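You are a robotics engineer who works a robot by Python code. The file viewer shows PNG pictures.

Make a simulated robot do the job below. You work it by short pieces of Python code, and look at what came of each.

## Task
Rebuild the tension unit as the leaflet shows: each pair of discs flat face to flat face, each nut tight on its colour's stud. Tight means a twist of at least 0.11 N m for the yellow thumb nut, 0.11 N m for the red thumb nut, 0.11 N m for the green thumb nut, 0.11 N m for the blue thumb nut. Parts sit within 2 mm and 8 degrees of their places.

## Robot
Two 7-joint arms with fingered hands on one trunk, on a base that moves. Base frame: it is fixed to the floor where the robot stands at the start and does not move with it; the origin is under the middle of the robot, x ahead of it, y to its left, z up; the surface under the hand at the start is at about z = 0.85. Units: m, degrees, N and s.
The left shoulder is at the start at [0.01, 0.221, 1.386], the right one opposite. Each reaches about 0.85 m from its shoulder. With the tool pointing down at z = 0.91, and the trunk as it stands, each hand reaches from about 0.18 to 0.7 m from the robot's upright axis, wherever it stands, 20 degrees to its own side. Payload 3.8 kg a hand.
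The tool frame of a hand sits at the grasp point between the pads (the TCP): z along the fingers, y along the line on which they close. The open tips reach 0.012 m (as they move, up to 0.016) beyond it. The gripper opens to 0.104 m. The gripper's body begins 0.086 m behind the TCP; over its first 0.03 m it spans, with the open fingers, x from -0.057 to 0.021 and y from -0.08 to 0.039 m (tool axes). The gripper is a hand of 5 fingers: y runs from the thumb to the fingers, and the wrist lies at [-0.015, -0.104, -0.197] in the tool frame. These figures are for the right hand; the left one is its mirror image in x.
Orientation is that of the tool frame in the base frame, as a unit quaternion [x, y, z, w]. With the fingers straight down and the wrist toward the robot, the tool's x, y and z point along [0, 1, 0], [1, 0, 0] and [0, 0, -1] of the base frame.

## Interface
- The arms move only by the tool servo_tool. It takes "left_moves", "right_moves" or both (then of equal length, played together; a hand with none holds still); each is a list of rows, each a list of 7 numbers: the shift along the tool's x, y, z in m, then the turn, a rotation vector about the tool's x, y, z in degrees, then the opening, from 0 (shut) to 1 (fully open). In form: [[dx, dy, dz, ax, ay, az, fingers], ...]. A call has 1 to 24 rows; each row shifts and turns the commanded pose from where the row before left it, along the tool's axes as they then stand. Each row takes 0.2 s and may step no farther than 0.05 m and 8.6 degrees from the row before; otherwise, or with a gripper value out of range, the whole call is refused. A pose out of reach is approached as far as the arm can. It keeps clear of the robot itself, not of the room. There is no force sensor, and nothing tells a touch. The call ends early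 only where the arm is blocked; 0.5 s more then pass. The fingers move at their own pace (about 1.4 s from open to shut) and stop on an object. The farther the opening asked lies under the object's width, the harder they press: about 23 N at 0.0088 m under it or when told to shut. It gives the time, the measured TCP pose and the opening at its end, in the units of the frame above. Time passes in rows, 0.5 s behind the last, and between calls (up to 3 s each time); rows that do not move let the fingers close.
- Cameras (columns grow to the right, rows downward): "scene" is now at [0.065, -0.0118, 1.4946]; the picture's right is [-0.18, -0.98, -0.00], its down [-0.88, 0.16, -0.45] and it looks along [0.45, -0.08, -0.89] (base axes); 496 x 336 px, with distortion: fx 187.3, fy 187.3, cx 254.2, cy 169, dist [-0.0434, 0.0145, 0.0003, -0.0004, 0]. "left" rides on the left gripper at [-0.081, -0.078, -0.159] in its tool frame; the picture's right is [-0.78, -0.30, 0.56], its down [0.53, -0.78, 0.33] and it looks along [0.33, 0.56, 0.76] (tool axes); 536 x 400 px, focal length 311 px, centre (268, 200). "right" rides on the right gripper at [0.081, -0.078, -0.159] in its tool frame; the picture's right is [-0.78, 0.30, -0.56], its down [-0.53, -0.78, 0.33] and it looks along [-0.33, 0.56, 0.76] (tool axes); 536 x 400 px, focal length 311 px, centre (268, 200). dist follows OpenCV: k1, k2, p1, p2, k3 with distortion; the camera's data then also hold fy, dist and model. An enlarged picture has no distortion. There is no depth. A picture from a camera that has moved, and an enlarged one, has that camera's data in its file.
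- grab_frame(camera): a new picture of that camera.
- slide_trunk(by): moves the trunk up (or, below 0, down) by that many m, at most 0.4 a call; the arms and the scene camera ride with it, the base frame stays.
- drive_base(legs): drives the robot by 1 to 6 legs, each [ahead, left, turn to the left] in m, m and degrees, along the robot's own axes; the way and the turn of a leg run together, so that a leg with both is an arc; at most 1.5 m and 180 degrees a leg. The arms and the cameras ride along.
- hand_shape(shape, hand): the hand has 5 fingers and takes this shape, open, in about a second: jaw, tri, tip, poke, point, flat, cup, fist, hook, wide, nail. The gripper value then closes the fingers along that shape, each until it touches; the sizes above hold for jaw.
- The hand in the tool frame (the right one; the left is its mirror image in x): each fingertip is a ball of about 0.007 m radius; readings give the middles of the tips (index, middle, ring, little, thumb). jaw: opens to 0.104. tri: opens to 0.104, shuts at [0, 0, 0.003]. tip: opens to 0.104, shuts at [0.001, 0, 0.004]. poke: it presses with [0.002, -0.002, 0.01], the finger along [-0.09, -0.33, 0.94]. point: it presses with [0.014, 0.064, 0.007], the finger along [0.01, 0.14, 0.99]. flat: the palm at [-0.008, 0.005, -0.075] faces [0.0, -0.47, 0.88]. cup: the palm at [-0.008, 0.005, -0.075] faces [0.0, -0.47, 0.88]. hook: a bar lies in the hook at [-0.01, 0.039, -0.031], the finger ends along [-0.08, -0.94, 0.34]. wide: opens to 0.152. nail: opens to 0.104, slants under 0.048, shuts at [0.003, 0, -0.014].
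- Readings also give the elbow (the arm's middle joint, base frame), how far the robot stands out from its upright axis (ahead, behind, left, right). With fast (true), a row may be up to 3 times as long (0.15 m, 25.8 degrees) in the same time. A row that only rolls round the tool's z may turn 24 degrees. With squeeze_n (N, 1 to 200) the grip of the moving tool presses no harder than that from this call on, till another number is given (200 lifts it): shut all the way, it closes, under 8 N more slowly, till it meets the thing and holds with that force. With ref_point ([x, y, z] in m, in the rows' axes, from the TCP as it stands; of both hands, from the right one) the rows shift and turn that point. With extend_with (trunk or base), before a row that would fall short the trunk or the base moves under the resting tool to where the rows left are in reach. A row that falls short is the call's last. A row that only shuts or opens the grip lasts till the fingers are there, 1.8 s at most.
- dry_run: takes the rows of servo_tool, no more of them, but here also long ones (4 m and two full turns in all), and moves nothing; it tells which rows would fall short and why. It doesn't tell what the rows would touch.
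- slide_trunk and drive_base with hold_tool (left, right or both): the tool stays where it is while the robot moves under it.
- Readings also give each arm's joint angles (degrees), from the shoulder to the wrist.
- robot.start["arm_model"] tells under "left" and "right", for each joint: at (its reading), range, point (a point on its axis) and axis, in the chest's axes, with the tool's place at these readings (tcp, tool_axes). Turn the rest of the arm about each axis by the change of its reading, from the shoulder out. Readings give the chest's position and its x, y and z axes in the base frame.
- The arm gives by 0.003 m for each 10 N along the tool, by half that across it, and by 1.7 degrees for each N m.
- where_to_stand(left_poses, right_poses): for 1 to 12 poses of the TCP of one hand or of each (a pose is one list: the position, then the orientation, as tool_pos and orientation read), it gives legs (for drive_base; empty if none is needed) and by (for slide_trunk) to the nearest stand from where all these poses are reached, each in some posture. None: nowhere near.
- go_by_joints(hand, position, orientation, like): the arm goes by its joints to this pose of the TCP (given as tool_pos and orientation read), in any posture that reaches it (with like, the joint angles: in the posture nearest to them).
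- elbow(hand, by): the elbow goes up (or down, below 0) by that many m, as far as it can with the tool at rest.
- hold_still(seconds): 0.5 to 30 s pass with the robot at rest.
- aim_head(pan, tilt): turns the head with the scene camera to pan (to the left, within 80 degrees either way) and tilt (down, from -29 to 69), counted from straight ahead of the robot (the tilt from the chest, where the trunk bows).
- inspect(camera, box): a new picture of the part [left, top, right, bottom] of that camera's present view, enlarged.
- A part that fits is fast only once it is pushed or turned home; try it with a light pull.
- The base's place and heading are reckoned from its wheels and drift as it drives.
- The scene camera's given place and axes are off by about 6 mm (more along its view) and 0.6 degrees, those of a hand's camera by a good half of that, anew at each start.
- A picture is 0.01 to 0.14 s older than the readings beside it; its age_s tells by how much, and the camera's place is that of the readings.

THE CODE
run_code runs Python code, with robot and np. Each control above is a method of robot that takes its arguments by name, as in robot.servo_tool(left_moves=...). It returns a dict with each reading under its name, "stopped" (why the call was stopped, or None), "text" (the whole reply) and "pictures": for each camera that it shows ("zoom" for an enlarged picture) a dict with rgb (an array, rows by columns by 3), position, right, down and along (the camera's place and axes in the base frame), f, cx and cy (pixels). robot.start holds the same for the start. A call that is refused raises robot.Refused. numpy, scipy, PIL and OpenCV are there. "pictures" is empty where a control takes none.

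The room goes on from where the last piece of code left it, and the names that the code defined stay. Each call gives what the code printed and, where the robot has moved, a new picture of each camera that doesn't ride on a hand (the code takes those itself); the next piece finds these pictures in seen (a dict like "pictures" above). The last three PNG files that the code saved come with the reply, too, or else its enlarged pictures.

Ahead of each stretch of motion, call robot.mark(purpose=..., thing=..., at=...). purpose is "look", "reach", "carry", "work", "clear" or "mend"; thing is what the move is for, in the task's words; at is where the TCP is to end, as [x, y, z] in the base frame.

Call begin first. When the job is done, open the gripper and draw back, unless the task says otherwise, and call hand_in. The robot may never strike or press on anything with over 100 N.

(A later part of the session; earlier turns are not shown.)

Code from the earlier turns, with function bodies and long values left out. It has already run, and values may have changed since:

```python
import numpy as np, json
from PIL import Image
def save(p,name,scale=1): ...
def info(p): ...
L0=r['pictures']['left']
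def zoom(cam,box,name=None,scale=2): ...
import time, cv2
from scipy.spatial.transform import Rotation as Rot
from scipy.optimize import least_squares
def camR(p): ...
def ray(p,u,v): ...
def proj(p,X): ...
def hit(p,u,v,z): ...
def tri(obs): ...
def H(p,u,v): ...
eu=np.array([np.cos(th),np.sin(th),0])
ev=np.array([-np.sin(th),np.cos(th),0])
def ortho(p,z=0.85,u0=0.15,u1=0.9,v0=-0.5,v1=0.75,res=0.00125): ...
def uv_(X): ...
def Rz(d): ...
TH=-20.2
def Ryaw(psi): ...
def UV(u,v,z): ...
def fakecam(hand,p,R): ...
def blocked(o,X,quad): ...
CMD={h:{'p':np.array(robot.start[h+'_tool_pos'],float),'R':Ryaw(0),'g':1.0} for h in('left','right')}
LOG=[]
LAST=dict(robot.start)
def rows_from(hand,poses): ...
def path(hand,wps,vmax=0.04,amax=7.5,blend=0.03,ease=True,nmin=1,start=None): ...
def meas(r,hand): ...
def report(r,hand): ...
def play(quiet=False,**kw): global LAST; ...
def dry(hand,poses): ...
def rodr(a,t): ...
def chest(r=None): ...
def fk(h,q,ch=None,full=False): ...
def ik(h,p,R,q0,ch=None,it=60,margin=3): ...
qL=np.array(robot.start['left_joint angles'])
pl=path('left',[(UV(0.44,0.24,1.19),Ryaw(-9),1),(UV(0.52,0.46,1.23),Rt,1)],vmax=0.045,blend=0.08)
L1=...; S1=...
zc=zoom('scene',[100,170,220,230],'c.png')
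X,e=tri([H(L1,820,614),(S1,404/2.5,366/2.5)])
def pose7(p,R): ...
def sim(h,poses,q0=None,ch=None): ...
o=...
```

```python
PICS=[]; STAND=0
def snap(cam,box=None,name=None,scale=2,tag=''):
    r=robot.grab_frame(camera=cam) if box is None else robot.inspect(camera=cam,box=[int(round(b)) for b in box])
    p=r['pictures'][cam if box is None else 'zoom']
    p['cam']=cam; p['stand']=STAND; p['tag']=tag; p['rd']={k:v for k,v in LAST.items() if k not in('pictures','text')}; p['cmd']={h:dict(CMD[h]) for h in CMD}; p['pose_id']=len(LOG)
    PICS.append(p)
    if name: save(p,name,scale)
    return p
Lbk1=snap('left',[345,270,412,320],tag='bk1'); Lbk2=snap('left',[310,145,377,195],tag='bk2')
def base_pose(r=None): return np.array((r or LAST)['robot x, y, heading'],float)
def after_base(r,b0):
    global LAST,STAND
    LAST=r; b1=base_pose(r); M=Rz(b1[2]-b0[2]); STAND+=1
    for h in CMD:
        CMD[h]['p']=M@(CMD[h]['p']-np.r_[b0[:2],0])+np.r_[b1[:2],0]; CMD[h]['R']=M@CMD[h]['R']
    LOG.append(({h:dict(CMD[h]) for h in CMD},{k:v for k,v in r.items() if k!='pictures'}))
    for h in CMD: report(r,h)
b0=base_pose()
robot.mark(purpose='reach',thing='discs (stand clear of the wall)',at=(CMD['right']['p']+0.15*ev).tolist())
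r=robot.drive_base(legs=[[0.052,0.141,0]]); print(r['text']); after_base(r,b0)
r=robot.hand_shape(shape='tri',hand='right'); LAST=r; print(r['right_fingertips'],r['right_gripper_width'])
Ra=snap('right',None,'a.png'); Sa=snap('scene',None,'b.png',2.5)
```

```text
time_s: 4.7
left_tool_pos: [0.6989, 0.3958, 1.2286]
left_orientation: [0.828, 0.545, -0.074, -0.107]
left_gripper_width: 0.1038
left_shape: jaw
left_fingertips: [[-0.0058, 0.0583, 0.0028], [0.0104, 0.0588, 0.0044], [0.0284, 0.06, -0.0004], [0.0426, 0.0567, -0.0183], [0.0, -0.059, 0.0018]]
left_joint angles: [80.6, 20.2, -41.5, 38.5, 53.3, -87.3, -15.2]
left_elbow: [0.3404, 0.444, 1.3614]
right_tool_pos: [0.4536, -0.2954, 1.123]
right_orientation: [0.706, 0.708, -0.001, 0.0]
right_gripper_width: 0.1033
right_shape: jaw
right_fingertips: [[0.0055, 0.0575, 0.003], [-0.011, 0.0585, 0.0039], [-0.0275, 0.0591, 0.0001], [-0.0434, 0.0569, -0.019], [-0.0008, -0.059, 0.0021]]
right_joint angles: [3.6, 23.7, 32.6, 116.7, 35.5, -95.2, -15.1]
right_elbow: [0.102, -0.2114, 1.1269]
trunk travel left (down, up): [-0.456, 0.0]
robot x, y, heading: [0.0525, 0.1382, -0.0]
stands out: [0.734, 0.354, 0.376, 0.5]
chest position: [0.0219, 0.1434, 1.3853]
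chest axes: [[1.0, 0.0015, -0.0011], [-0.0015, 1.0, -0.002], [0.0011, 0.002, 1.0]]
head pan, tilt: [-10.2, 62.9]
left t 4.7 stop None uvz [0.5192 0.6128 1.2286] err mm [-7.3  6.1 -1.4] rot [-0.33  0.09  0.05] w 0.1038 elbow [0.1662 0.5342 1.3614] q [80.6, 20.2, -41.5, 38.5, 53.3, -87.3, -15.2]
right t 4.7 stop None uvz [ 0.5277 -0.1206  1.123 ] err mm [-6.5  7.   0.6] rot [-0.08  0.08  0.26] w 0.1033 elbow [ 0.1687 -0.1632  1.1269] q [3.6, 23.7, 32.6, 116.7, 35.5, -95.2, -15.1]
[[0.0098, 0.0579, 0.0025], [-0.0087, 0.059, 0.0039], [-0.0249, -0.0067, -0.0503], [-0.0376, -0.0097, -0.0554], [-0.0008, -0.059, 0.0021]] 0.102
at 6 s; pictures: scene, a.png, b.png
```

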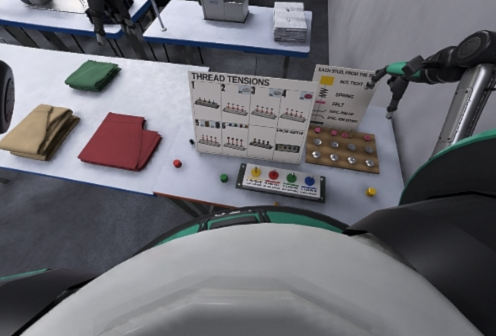

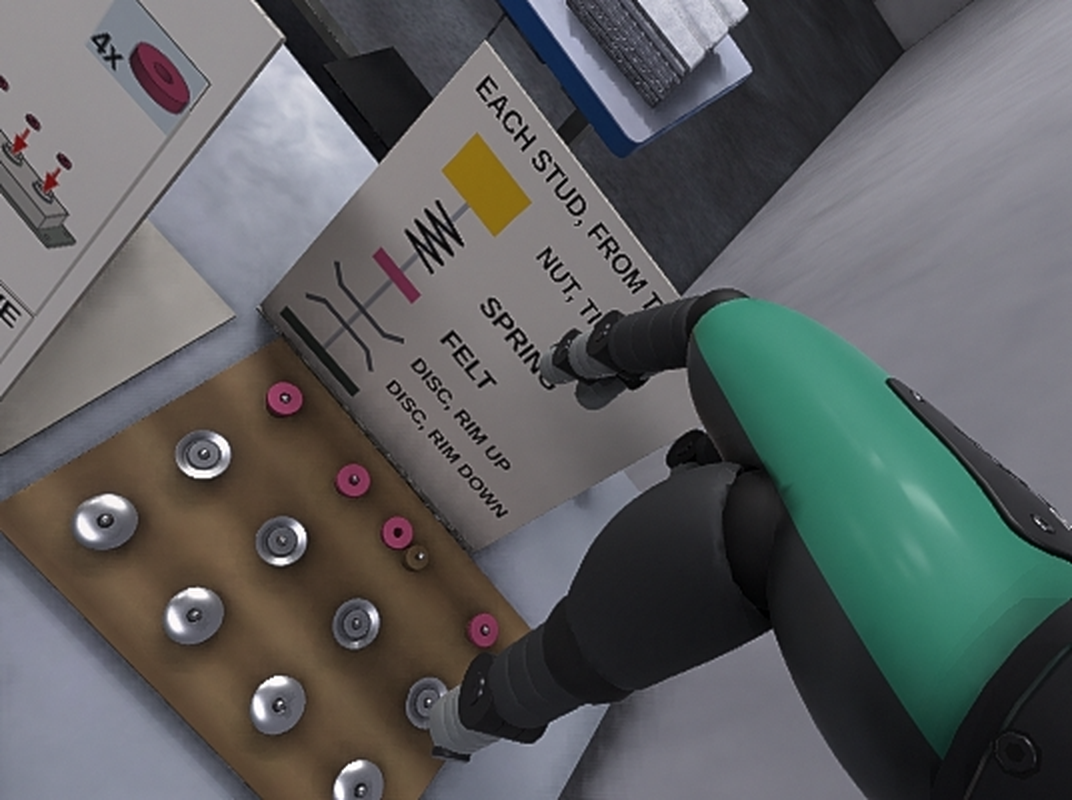

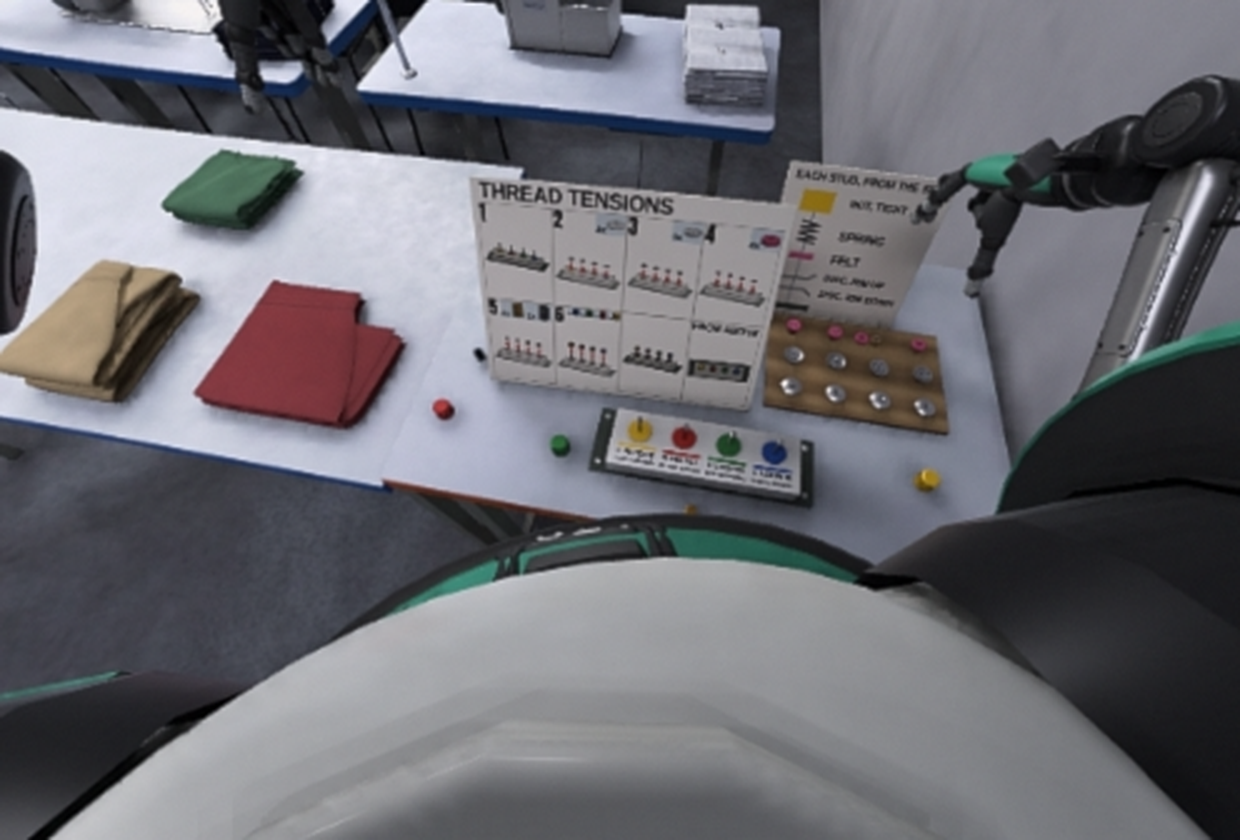

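```python
print({k:v for k,v in LAST.items() if k in('right_tool_pos','right_orientation','left_tool_pos','left_orientation','chest position','chest axes','robot x, y, heading')})
def resync(h):
    CMD[h]['p']=meas(LAST,h)[0]
for h in CMD: resync(h)
CMD['right']['R']=Ryaw(0); CMD['left']['R']=meas(LAST,'left')[1]
def zoom_at(cam,u,v,k=6,name=None,tag='',scale=2):
    W,Hh=(496,336) if cam=='scene' else (536,400); w,h=W/k,Hh/k
    l=min(max(u-w/2,0),W-w); t=min(max(v-h/2,0),Hh-h)
    return snap(cam,[l,t,l+w,t+h],name,scale,tag)
pa=zoom_at('right',75,265,4,'a.png'); pb=zoom_at('right',185,255,4,'b.png'); pc=zoom_at('right',140,330,4,'c.png')
print(info({k:v for k,v in pa.items() if k in('position','right','down','along','f','cx','cy')}))
```

```text
{'left_tool_pos': [0.6989, 0.3926, 1.2301], 'left_orientation': [0.828, 0.546, -0.072, -0.107], 'right_tool_pos': [0.452, -0.2993, 1.122], 'right_orientation': [0.706, 0.708, 0.0, 0.0], 'robot x, y, heading': [0.0523, 0.1377, -0.0], 'chest position': [0.0199, 0.1395, 1.3858], 'chest axes': [[1.0, 0.0013, -0.0001], [-0.0013, 1.0, 0.0004], [0.0001, -0.0004, 1.0]]}
{'position': [0.3734, -0.2186, 1.2801], 'right': [0.2971, -0.7759, 0.5565], 'down': [-0.7758, -0.5359, -0.3329], 'along': [0.5565, -0.3329, -0.7612], 'f': 1243.0, 'cx': 1040.0, 'cy': -60.0}
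at 6 s; pictures: a.png, b.png, c.png
```

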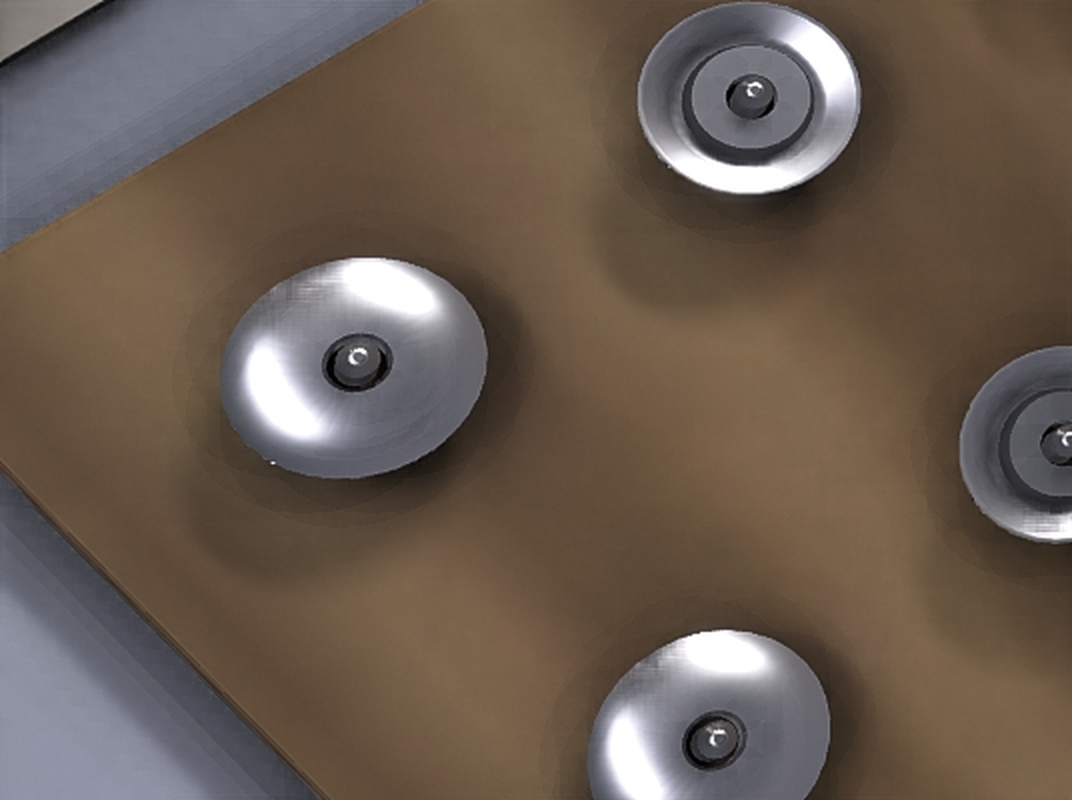

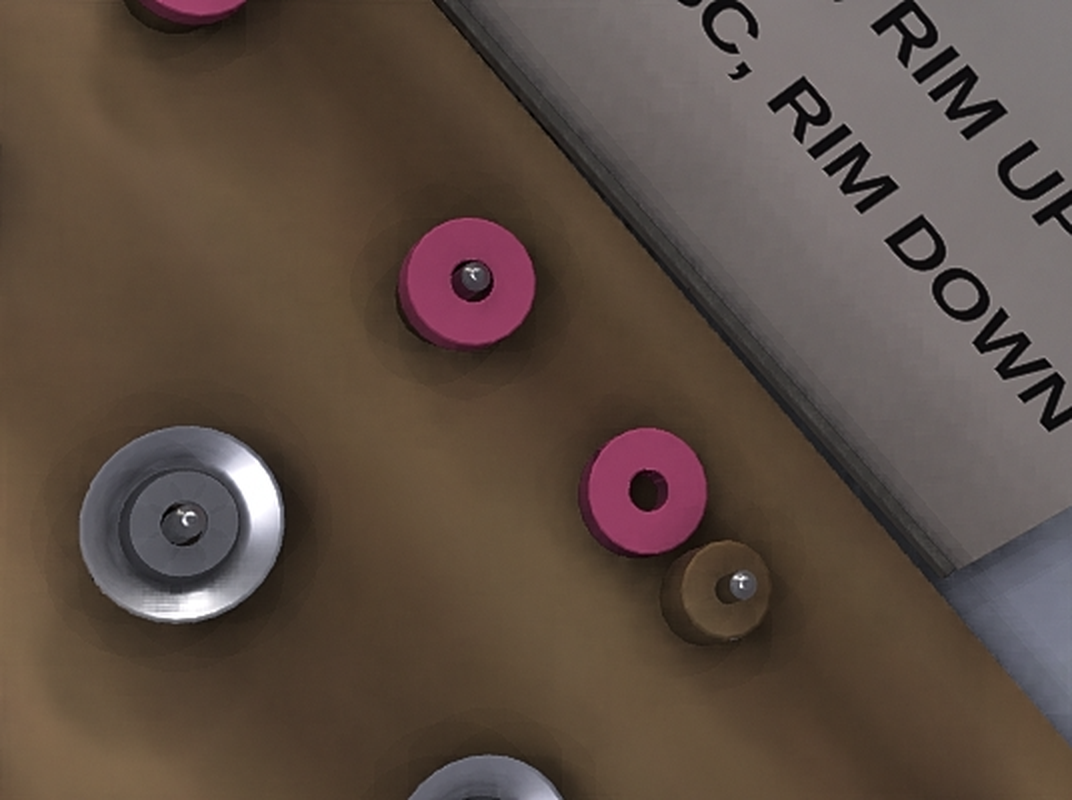

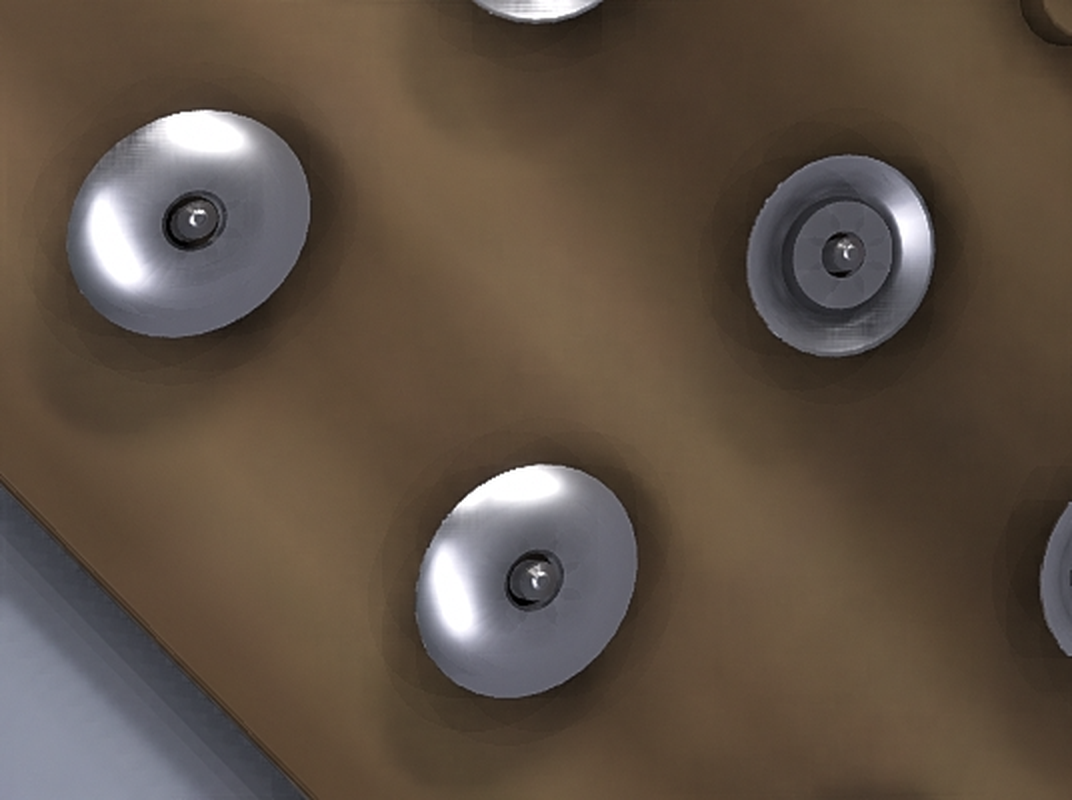

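```python
r=robot.grab_frame(camera='right'); print(r['text']); print(r.keys())
from scipy.ndimage import map_coordinates, gaussian_filter, gaussian_filter1d
def featimg(p,kind):
    I=p['rgb'].astype(float); R_,G_,B_=I[...,0],I[...,1],I[...,2]; s=I.sum(-1)+30
    if kind=='steel': F=B_-0.55*R_-0.0*G_; F=np.minimum(F,45)
    elif kind=='pink': F=np.minimum(R_+B_-2*G_,200)
    elif kind=='gray': F=I.mean(-1)
    elif kind=='sat': F=(I.max(-1)-I.min(-1))/(I.max(-1)+20)*200
    elif kind=='dark': F=-I.mean(-1)
    return gaussian_filter(F,0.6)
def basis(n):
    n=np.asarray(n,float); a=eu-n*(eu@n); a/=np.linalg.norm(a); return a,np.cross(n,a)
def edges(p,C,r,kind,win=0.003,n=(0,0,1),N=120,arc=None,minc=2.0):
    a,b=basis(n); t=np.linspace(0,2*np.pi,N,endpoint=False)
    if arc is not None: t=t[arc(np.degrees(t))]
    d=np.cos(t)[:,None]*a+np.sin(t)[:,None]*b
    q0=proj(p,C+d*r); q1=proj(p,C+d*(r+0.001)); tg=proj(p,C+d*r+0.001*np.cross(n,d))-q0
    nr=np.stack([tg[:,1],-tg[:,0]],1); nr/=np.linalg.norm(nr,axis=1)[:,None]; nr*=np.sign(((q1-q0)*nr).sum(1))[:,None]
    wp=max(2.5,win*1000*np.linalg.norm(q1-q0,axis=1).mean()); s=np.arange(-wp,wp,0.25)
    Q=q0[:,None]+s[None,:,None]*nr[:,None]; Hh,W=p['rgb'].shape[:2]
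    if kind=='rgb':
        pr=np.stack([map_coordinates(gaussian_filter(p['rgb'][...,k].astype(float),0.6),[Q[...,1]-.5,Q[...,0]-.5],order=1) for k in range(3)],-1)
        gr=np.linalg.norm(gaussian_filter1d(pr,2,axis=1,order=1),axis=-1)*4
    else:
        pr=map_coordinates(featimg(p,kind),[Q[...,1]-.5,Q[...,0]-.5],order=1); gr=-gaussian_filter1d(pr,2,axis=1,order=1)*4
    k=gr[:,2:-2].argmax(1)+2; i=np.arange(len(k)); g0,g1,g2=gr[i,k-1],gr[i,k],gr[i,k+1]
    off=np.clip(0.5*(g0-g2)/np.minimum(g0-2*g1+g2,-1e-9),-1,1)
    E=q0+(s[k]+0.25*off)[:,None]*nr
    ok=(g1>minc)&(Q[...,0].min(1)>1)&(Q[...,0].max(1)<W-1)&(Q[...,1].min(1)>1)&(Q[...,1].max(1)<Hh-1)
    return E[ok]
def rays(p,E):
    d=np.c_[(E[:,0]-p['cx'])/p['f'],(E[:,1]-p['cy'])/p['f'],np.ones(len(E))]@camR(p).T
    return np.array(p['position'],float),d
def circ_res(o,d,C,r,n=(0,0,1)):
    n=np.asarray(n,float); t=((C-o)@n)/(d@n); P=o+d*t[:,None]; return np.linalg.norm(P-C,axis=1)-r
def fit_circle(p,C,r,kind,wins=(0.004,0.0015,0.0007),n=(0,0,1),fixz=False,arc=None,tilt=False,freer=False):
    C=np.array(C,float); n=np.array(n,float)
    for w in wins:
        E=edges(p,C,r,kind,w,n,arc=arc)
        if len(E)<15: return None
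        o,d=rays(p,E)
        def un(x):
            c=C+np.r_[x[0],x[1],0 if fixz else x[2]]*1e-3; nn=n+(np.r_[x[3],x[4],0]*0.02 if tilt else 0); rr=r+(x[5]*1e-3 if freer else 0)
            return c,rr,nn/np.linalg.norm(nn)
        x=np.zeros(6)
        for fs in (max(0.3,w*250),0.08):
            x=least_squares(lambda x:np.r_[circ_res(o,d,*un(x))*1000,x*1e-3],x,loss='cauchy',f_scale=fs).x
        C,r,n=un(x)
    e=circ_res(o,d,C,r,n)*1000; inl=np.abs(e)<0.2
    return {'C':C,'r':r,'n':n,'E':E,'inl':inl,'ni':int(inl.sum()),'rms':float(np.sqrt((e[inl]**2).mean())) if inl.any() else 9,'pic':p}
def draw(p,fits=(),circs=(),pts=(),scale=2):
    im=cv2.resize(p['rgb'].astype(np.uint8),None,fx=scale,fy=scale,interpolation=cv2.INTER_CUBIC)
    for f in fits:
        if f is None: continue
        for e,k in zip(f['E'],f['inl']): cv2.circle(im,tuple(int(round(x*scale-.5)) for x in e),1,(0,255,0) if k else (255,0,0),-1)
    for c in circs:
        a,b=basis(c[2] if len(c)>2 and c[2] is not None else (0,0,1)); t=np.linspace(0,2*np.pi,90)
        q=proj(p,c[0]+c[1]*(np.cos(t)[:,None]*a+np.sin(t)[:,None]*b))
        cv2.polylines(im,[np.round((q*scale-.5)*16).astype(np.int32)],True,c[3] if len(c)>3 else (0,255,255),1,cv2.LINE_AA,4)
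    for X in pts:
        q=proj(p,X)*scale-.5; cv2.drawMarker(im,(int(round(q[0])),int(round(q[1]))),(255,255,0),cv2.MARKER_CROSS,9,1)
    return im
def sheet(ims,name,cols=4,w=400):
    ims=[cv2.resize(i,(w,int(w*400/536)),interpolation=cv2.INTER_AREA) for i in ims]
    while len(ims)%cols: ims.append(np.zeros_like(ims[0]))
    Image.fromarray(np.vstack([np.hstack(ims[i:i+cols]) for i in range(0,len(ims),cols)])).save(name)
px={'d1':(104,521),'d2':(194,615),'d3':(277,704),'u1':(202,454),'u2':(281,541),'u3':(356,623),'f1':(284,399),'f2':(353,480),'f3':(397,532),'f4':(483,629)}
F1={};ims=[]
for k,(u,v) in px.items():
    p=zoom_at('right',u/2,v/2,6,tag=k); z=0.87 if k!='f3' else 0.86
    f=fit_circle(p,hit(Ra,u/2,v/2,z),0.015 if k[0]!='f' else 0.011,'steel' if k[0]!='f' else 'pink'); F1[k]=f
    print(k,uv_(f['C']),f['ni'],round(f['rms'],3)); ims.append(draw(p,[f],scale=1))
sheet(ims,'a.png')
```

```text
taken
dict_keys(['stopped', 'text', 'taken', 'pictures'])
d1 [ 0.4774 -0.0212  0.8697] 120 0.039
d2 [ 0.4773 -0.0912  0.8693] 120 0.037
d3 [ 0.4771 -0.161   0.87  ] 120 0.043
u1 [ 0.5371 -0.0214  0.8738] 120 0.035
u2 [ 0.537  -0.0912  0.8735] 120 0.038
u3 [ 0.5372 -0.1612  0.8724] 120 0.042
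f1 [ 0.599  -0.0207  0.8727] 116 0.036
f2 [ 0.5976 -0.0916  0.8723] 115 0.046
f3 [ 0.6011 -0.1401  0.8616] 120 0.031
f4 [ 0.5855 -0.2204  0.8993] 49 0.099
at 6 s; pictures: a.png
```

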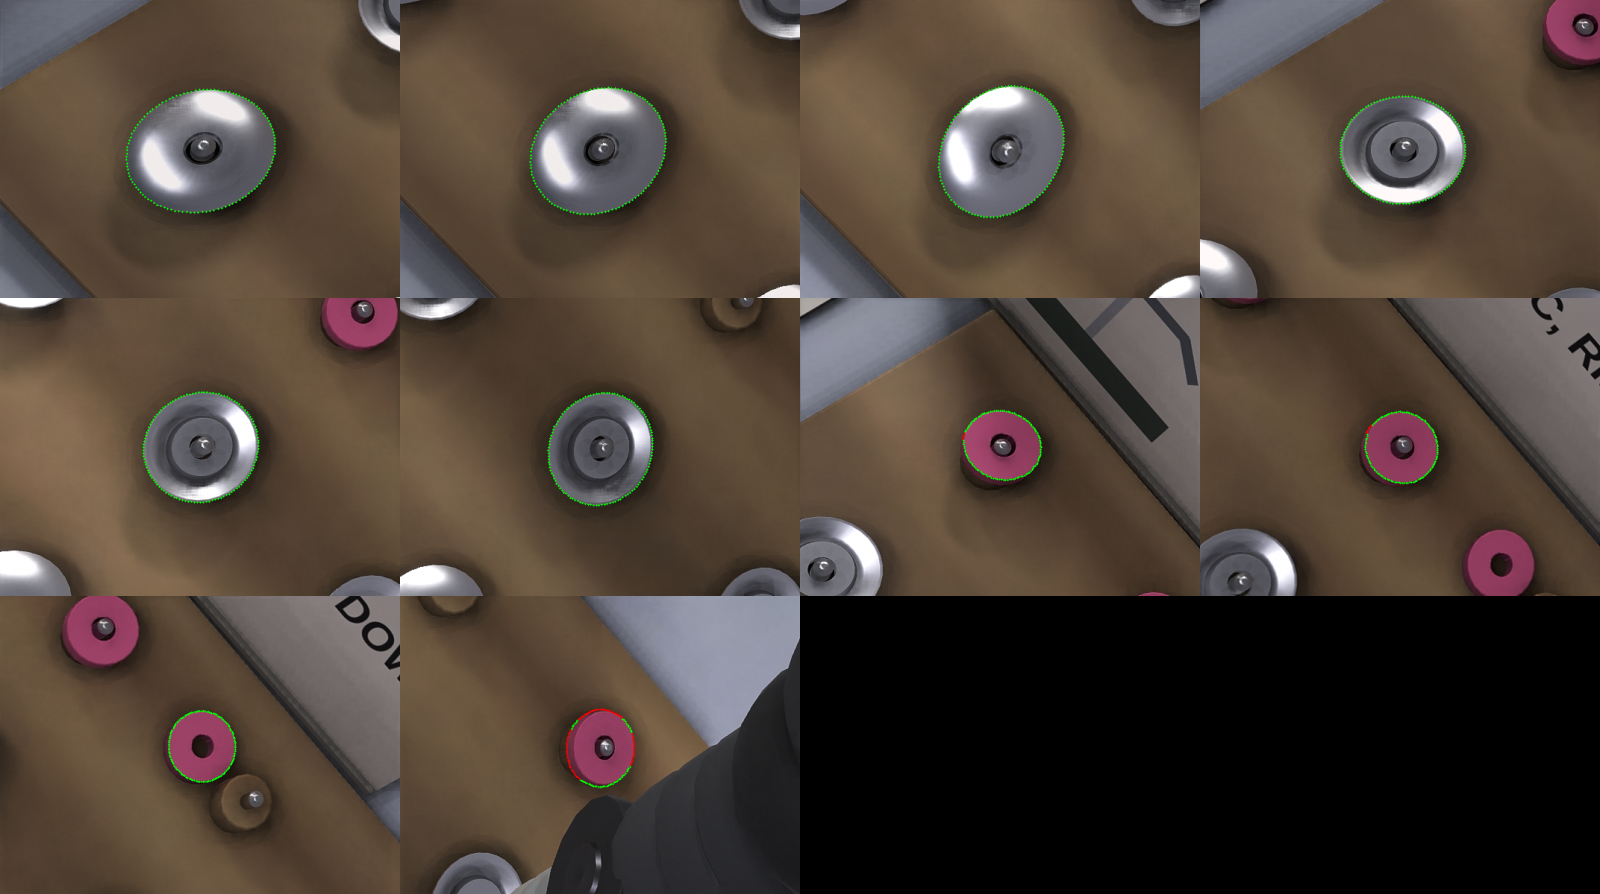

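```python
def tips_world(r,hand):
    p,R=meas(r,hand); return p+np.array(r[hand+'_fingertips'])@R.T
def balls(p,T,r=0.007,col=(0,255,255)):
    o=np.array(p['position']); out=[]
    for X in T:
        n=(X-o)/np.linalg.norm(X-o); out.append((X,r,n,col))
    return out
T=tips_world(LAST,'right')
q=proj(Ra,T); print(q)
pa=zoom_at('right',q[0,0]+15,q[0,1],5); pb=zoom_at('right',q[4,0]+10,q[4,1]-5,5)
Image.fromarray(draw(pa,circs=balls(pa,T[:2]),pts=T[:2])).save('a.png'); Image.fromarray(draw(pb,circs=balls(pb,T[4:]),pts=T[4:])).save('b.png')
Ts=proj(Sa,T); pc=zoom_at('scene',Ts[[0,4],0].mean()+10,Ts[[0,4],1].mean()-5,4.5); Image.fromarray(draw(pc,circs=balls(pc,T),pts=T)).save('c.png')
```

```text
[[276.4849 179.6593]
 [295.0288 193.1938]
 [353.6457 272.4244]
 [377.9096 287.7991]
 [229.2252 359.0258]]
at 6 s; pictures: a.png, b.png, c.png
```

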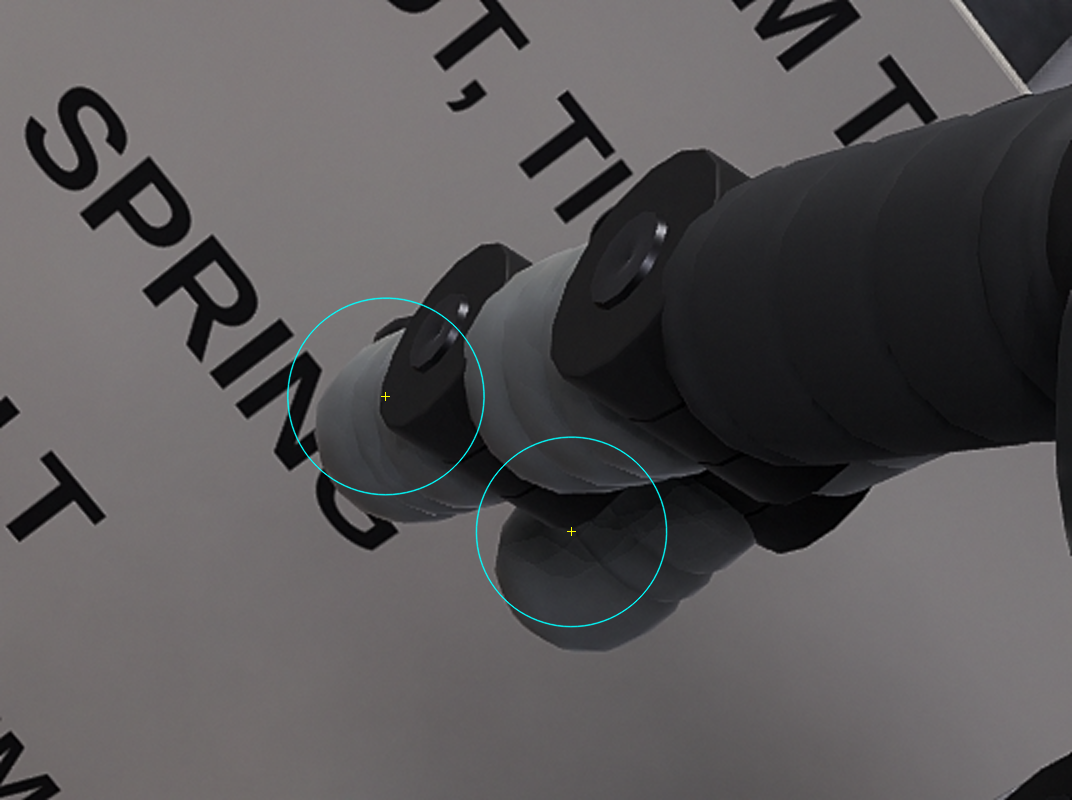

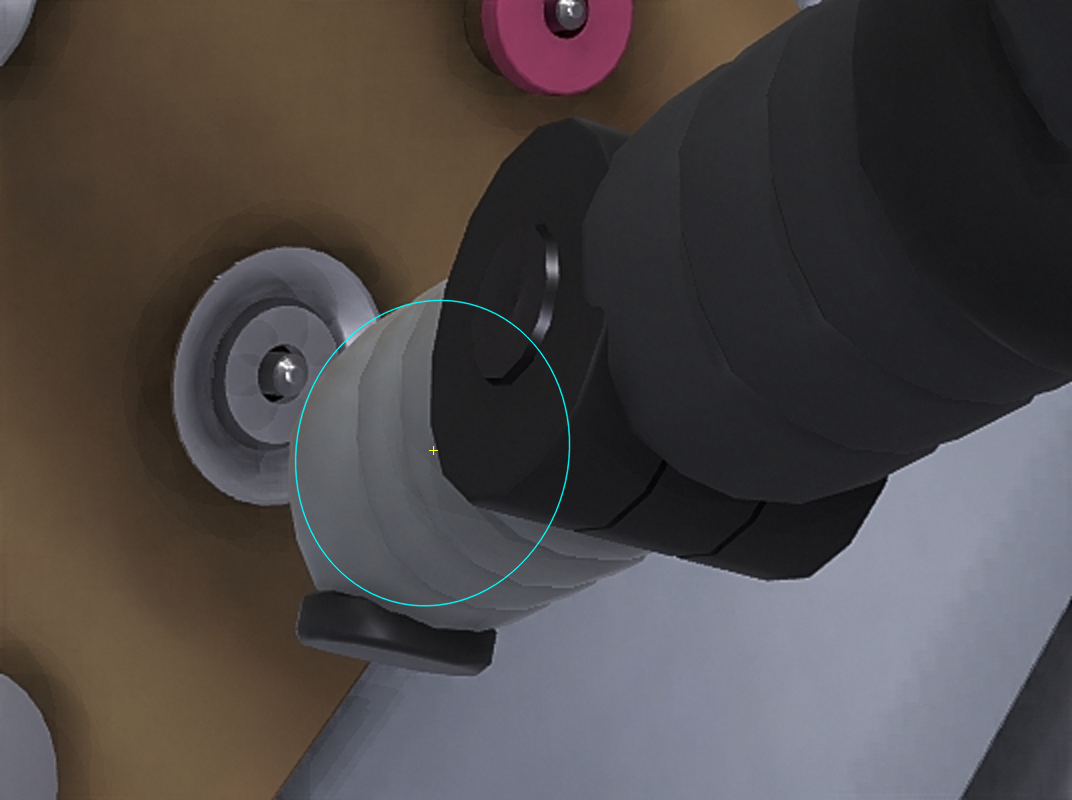

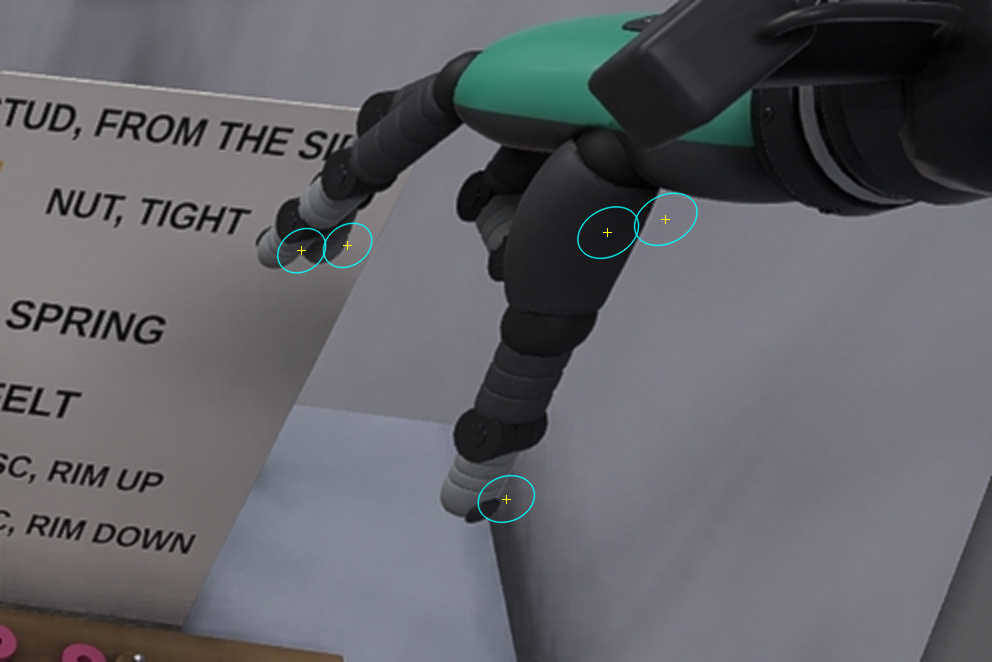

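```python
TIPOBS=[('right',pa,LAST,0,(405/2,432/2)),('right',pa,LAST,1,(588/2,560/2)),('right',pb,LAST,4,(440/2,462/2))]
V0=len(LOG)
RR=Ryaw(0)
d1=F1['d1']['C']
tgt=np.r_[d1[:2],0.915]
pl=path('right',[(tgt+[0,0,0.07],RR,0.55),(tgt,RR,0.45)],vmax=0.04,blend=0.05)
robot.mark(purpose='reach',thing='rim-down disc',at=np.r_[d1[:2],0.874].tolist())
r=play(right=pl); print(r['right_fingertips'])
Rb=snap('right',None,'a.png'); 
T=tips_world(LAST,'right'); q=proj(Rb,T)
pa=zoom_at('right',q[[0,4],0].mean()-15,q[[0,4],1].mean()+15,2.5); Image.fromarray(draw(pa,circs=balls(pa,T[[0,1,4]])+[(d1,0.015)],pts=T[[0,1,4]])).save('b.png')
```

```text
right t 7.8 stop None uvz [ 0.4781 -0.0196  0.9146] err mm [ 0.7  1.6 -0.4] rot [0.   0.   0.16] w 0.0459 elbow [ 0.0616 -0.135   1.1048] q [-15.6, 12.5, 12.4, 109.6, 20.3, -59.7, -8.3]
[[0.0092, 0.0297, 0.0039], [-0.0093, 0.0296, 0.0038], [-0.0246, -0.0075, -0.0553], [-0.0359, -0.0085, -0.0619], [-0.0001, -0.0293, 0.0033]]
at 8 s; pictures: scene, a.png, b.png
```

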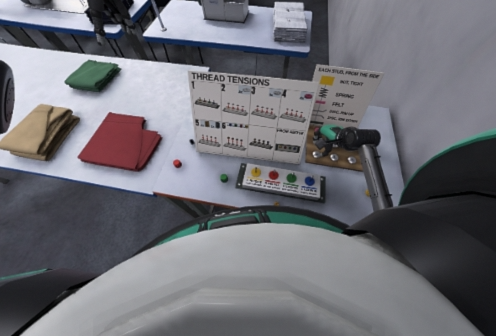

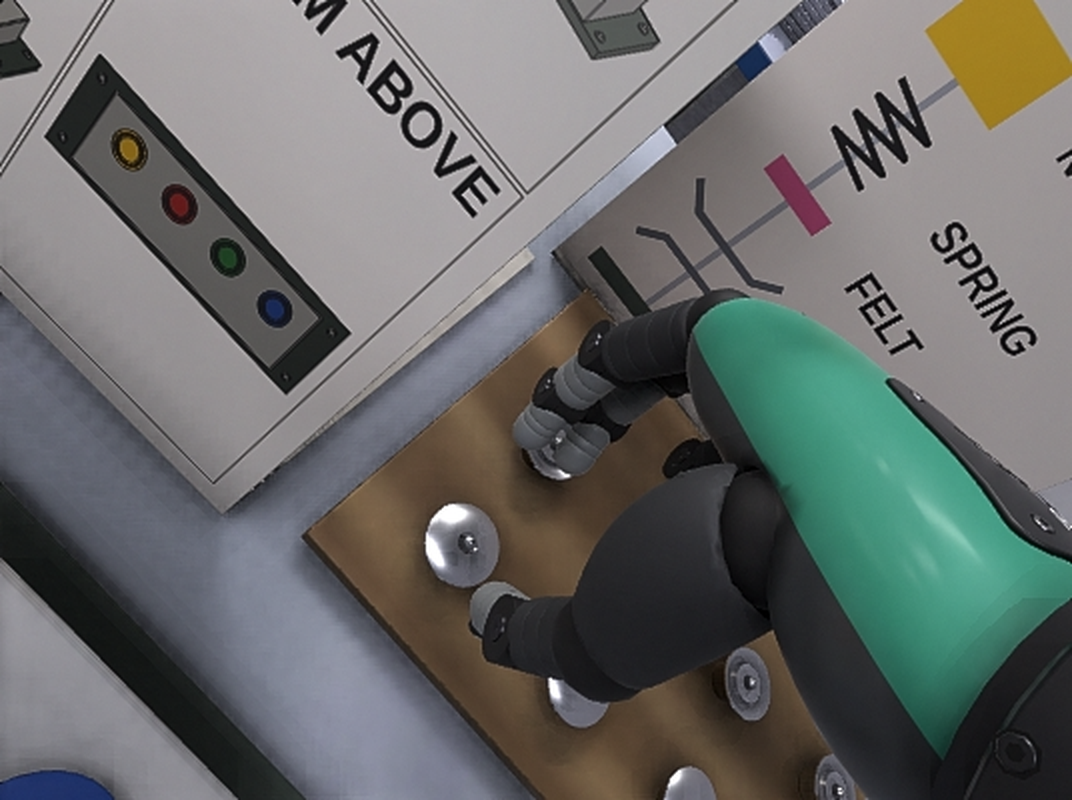

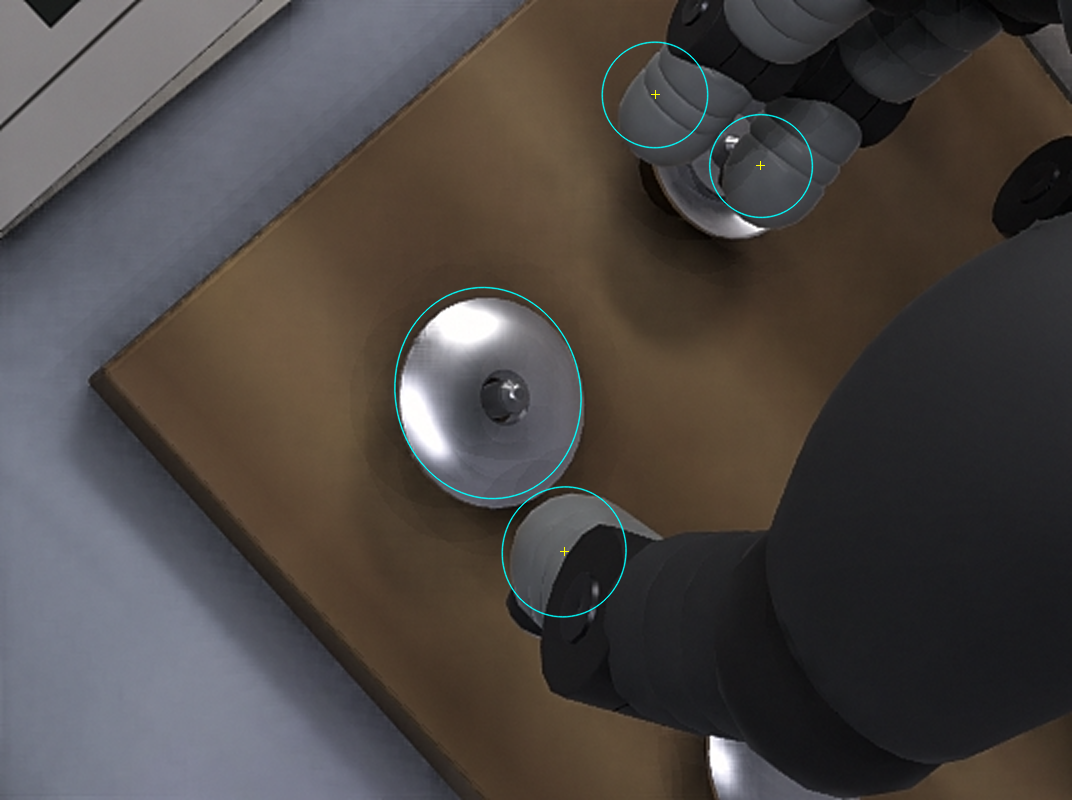

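```python
print({k:Rb[k] for k in('position','right','down','along')},LAST['right_tool_pos'],LAST['right_orientation'])
F2={};ims=[]
for k in('d1','u3'):
    q=proj(Rb,F1[k]['C']); p=zoom_at('right',*q,6,tag=k); f=fit_circle(p,F1[k]['C'],0.015,'steel'); F2[k]=f
    print(k,uv_(f['C']),uv_(F1[k]['C']),f['ni'],round(f['rms'],3)); ims.append(draw(p,[f],scale=1))
sheet(ims,'c.png',2,536)
q=proj(Rb,T)
pt1=zoom_at('right',q[[0,1],0].mean(),q[[0,1],1].mean(),8); pt2=zoom_at('right',q[4,0],q[4,1],8)
Image.fromarray(draw(pt1,circs=balls(pt1,T[:2]),pts=T[:2])).save('a.png'); Image.fromarray(draw(pt2,circs=balls(pt2,T[4:]),pts=T[4:])).save('b.png')
```

```text
{'position': array([ 0.3635, -0.1038,  1.0718]), 'right': array([ 0.2977, -0.7759,  0.5562]), 'down': array([-0.7764, -0.5358, -0.3319]), 'along': array([ 0.5555, -0.333 , -0.762 ])} [0.4419, -0.1835, 0.9146] [0.706, 0.708, 0.0, 0.0]
d1 [ 0.4778 -0.0231  0.8678] [ 0.4774 -0.0212  0.8697] 120 0.032
u3 [ 0.5377 -0.1634  0.8701] [ 0.5372 -0.1612  0.8724] 120 0.051
at 8 s; pictures: c.png, a.png, b.png
```

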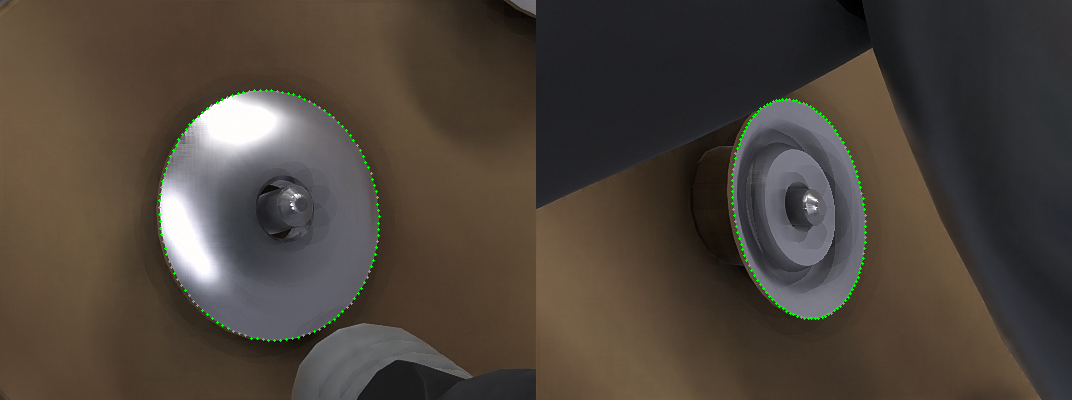

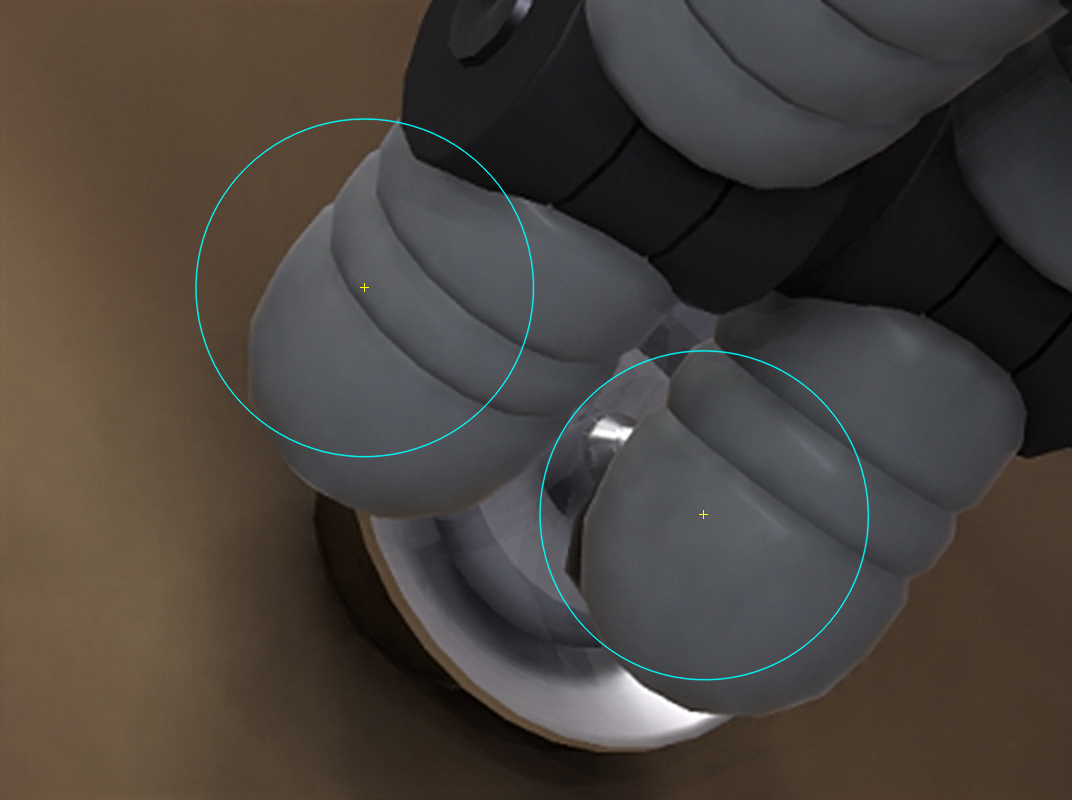

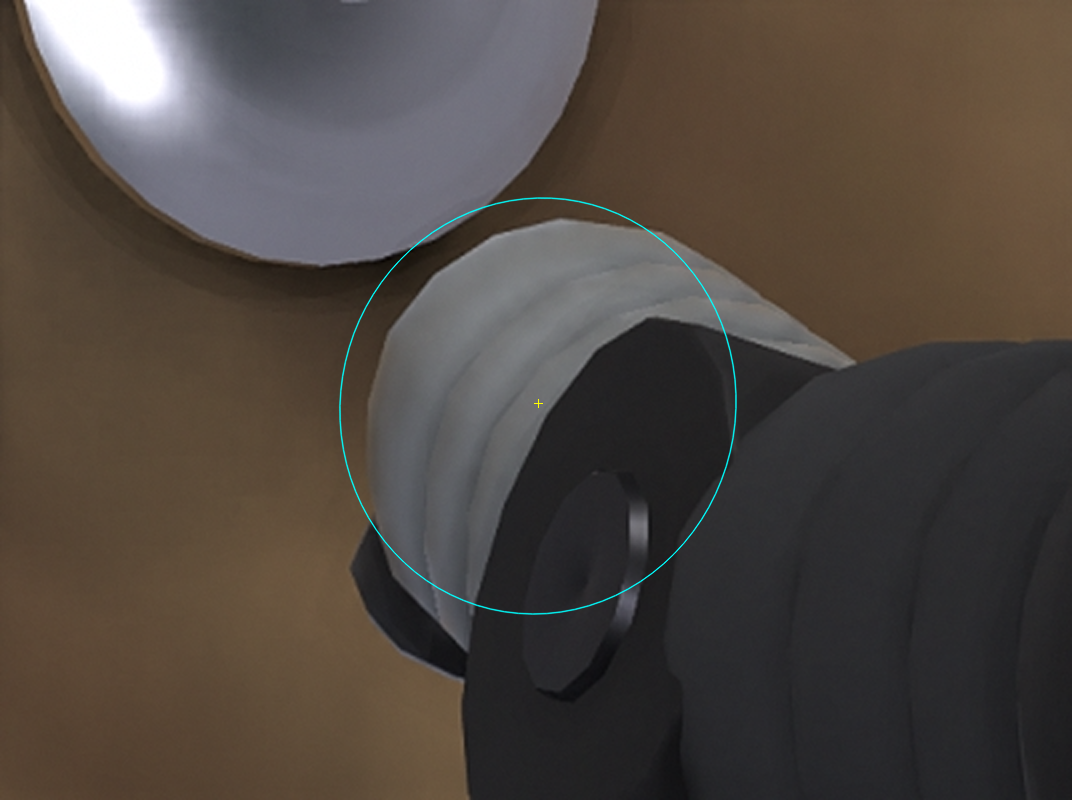

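```python
TIPOBS+=[('right',pt1,LAST,0,(406/2,361/2)),('right',pt1,LAST,1,(742/2,556/2)),('right',pt2,LAST,4,(566/2,427/2))]
V1=len(LOG)
disc=F2['d1']['C']+np.array([0.0008,0.0018,-0.0002])
want=disc+np.array([-0.0012,0,0.002+0.0037])
dp=want-meas(LAST,'right')[0]; print(dp)
g=CMD['right']['p']+dp
pl=path('right',[(g,RR,0.42)],vmax=0.02)
r=play(right=pl)
pre=zoom_at('right',255,265,2.5,'a.png')
f=fit_circle(pre,F2['d1']['C'],0.015,'steel'); print(uv_(f['C']),f['ni'])
```

```text
[-0.0018 -0.0014 -0.0413]
right t 9.2 stop None uvz [ 0.4761 -0.0218  0.8732] err mm [ 0.   1.4 -0.5] rot [0.   0.   0.16] w 0.0441 elbow [ 0.0595 -0.1356  1.106 ] q [-15.7, 12.0, 11.4, 102.7, 20.7, -52.7, -10.3]
[ 0.478  -0.0245  0.8702] 119
at 9 s; pictures: scene, a.png
```

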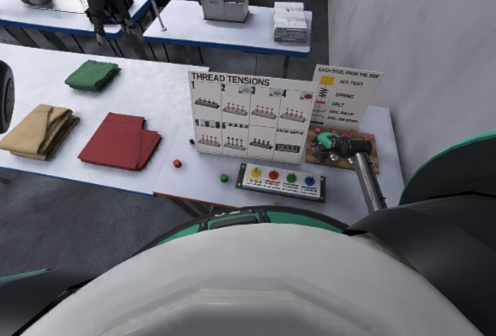

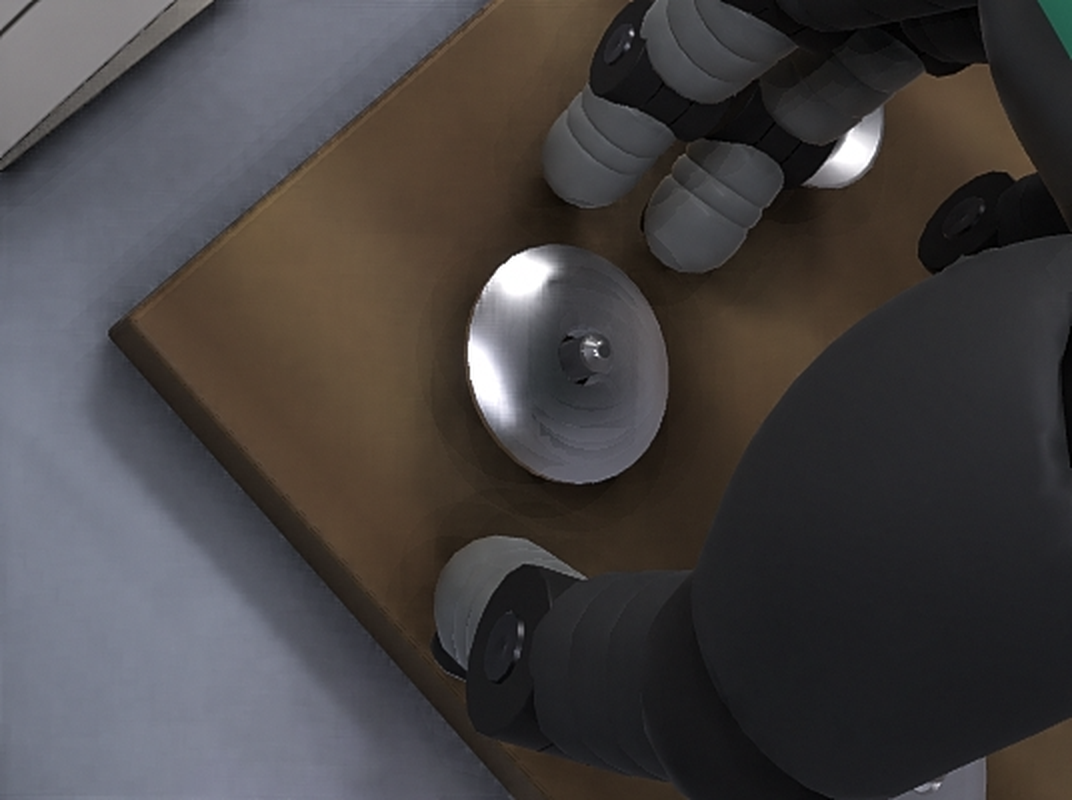

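```python
print(pre['position'],LAST['right_tool_pos'],np.array(pre['position'])-np.array(LAST['right_tool_pos']),CMD['right']['p'])
Rc=snap('right'); q=proj(Rc,f['C']); p=zoom_at('right',*q,6,tag='d1'); f3=fit_circle(p,f['C'],0.015,'steel'); print(p['position'],uv_(f3['C']),f3['ni'],f3['rms'])
f3t=fit_circle(p,f['C'],0.015,'steel',tilt=True); print(uv_(f3t['C']),f3t['n'],f3t['rms'])
for F in (F2['d1'],F1['d1'],F1['d2'],F1['u2']):
    ft=fit_circle(F['pic'],F['C'],0.015,'steel',tilt=True); print(uv_(F['C']),uv_(ft['C']),ft['n'],ft['rms'])
Image.fromarray(draw(p,[f3])).save('a.png')
for c,rd in LOG: print(np.round(1000*(np.array(rd['right_tool_pos'])-c['right']['p']),1),rd['chest position'],np.round(1000*(fk('right',rd['right_joint angles'],chest(rd))[0]-np.array(rd['right_tool_pos'])),1))
```

```text
[ 0.3608 -0.1066  1.0323] [0.4393, -0.1849, 0.8732] [-0.0785  0.0783  0.1591] [ 0.4389 -0.1861  0.8737]
[ 0.3608 -0.1066  1.0323] [ 0.4783 -0.0247  0.8697] 120 0.0320743275733279
[ 0.4783 -0.0246  0.8697] [-0.0006 -0.001   1.    ] 0.031780250438786
[ 0.4778 -0.0231  0.8678] [ 0.4778 -0.0231  0.8679] [-0.0009 -0.0043  1.    ] 0.029156234775528304
[ 0.4774 -0.0212  0.8697] [ 0.4775 -0.0211  0.8691] [-0.0097 -0.0147  0.9998] 0.03556834659402846
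[ 0.4773 -0.0912  0.8693] [ 0.4773 -0.0912  0.8696] [ 0.0012 -0.0137  0.9999] 0.03579376932604782
[ 0.537  -0.0912  0.8735] [ 0.5371 -0.0913  0.8732] [-0.0013  0.0088  1.    ] 0.03579209458668451
[-0.3  0.1 -0.1] [-0.0301, 0.0002, 1.3854] [ 0.2 -0.2 -0.7]
[-3.7  8.9  0.7] [0.0219, 0.1434, 1.3853] [ 0.6 -1.8 -0.3]
[ 1.2  1.3 -0.4] [0.02, 0.14, 1.3858] [-0.4 -0.3  0.8]
[ 0.4  1.2 -0.5] [0.02, 0.14, 1.3858] [-0.6 -1.   0.9]
at 9 s; pictures: a.png
```

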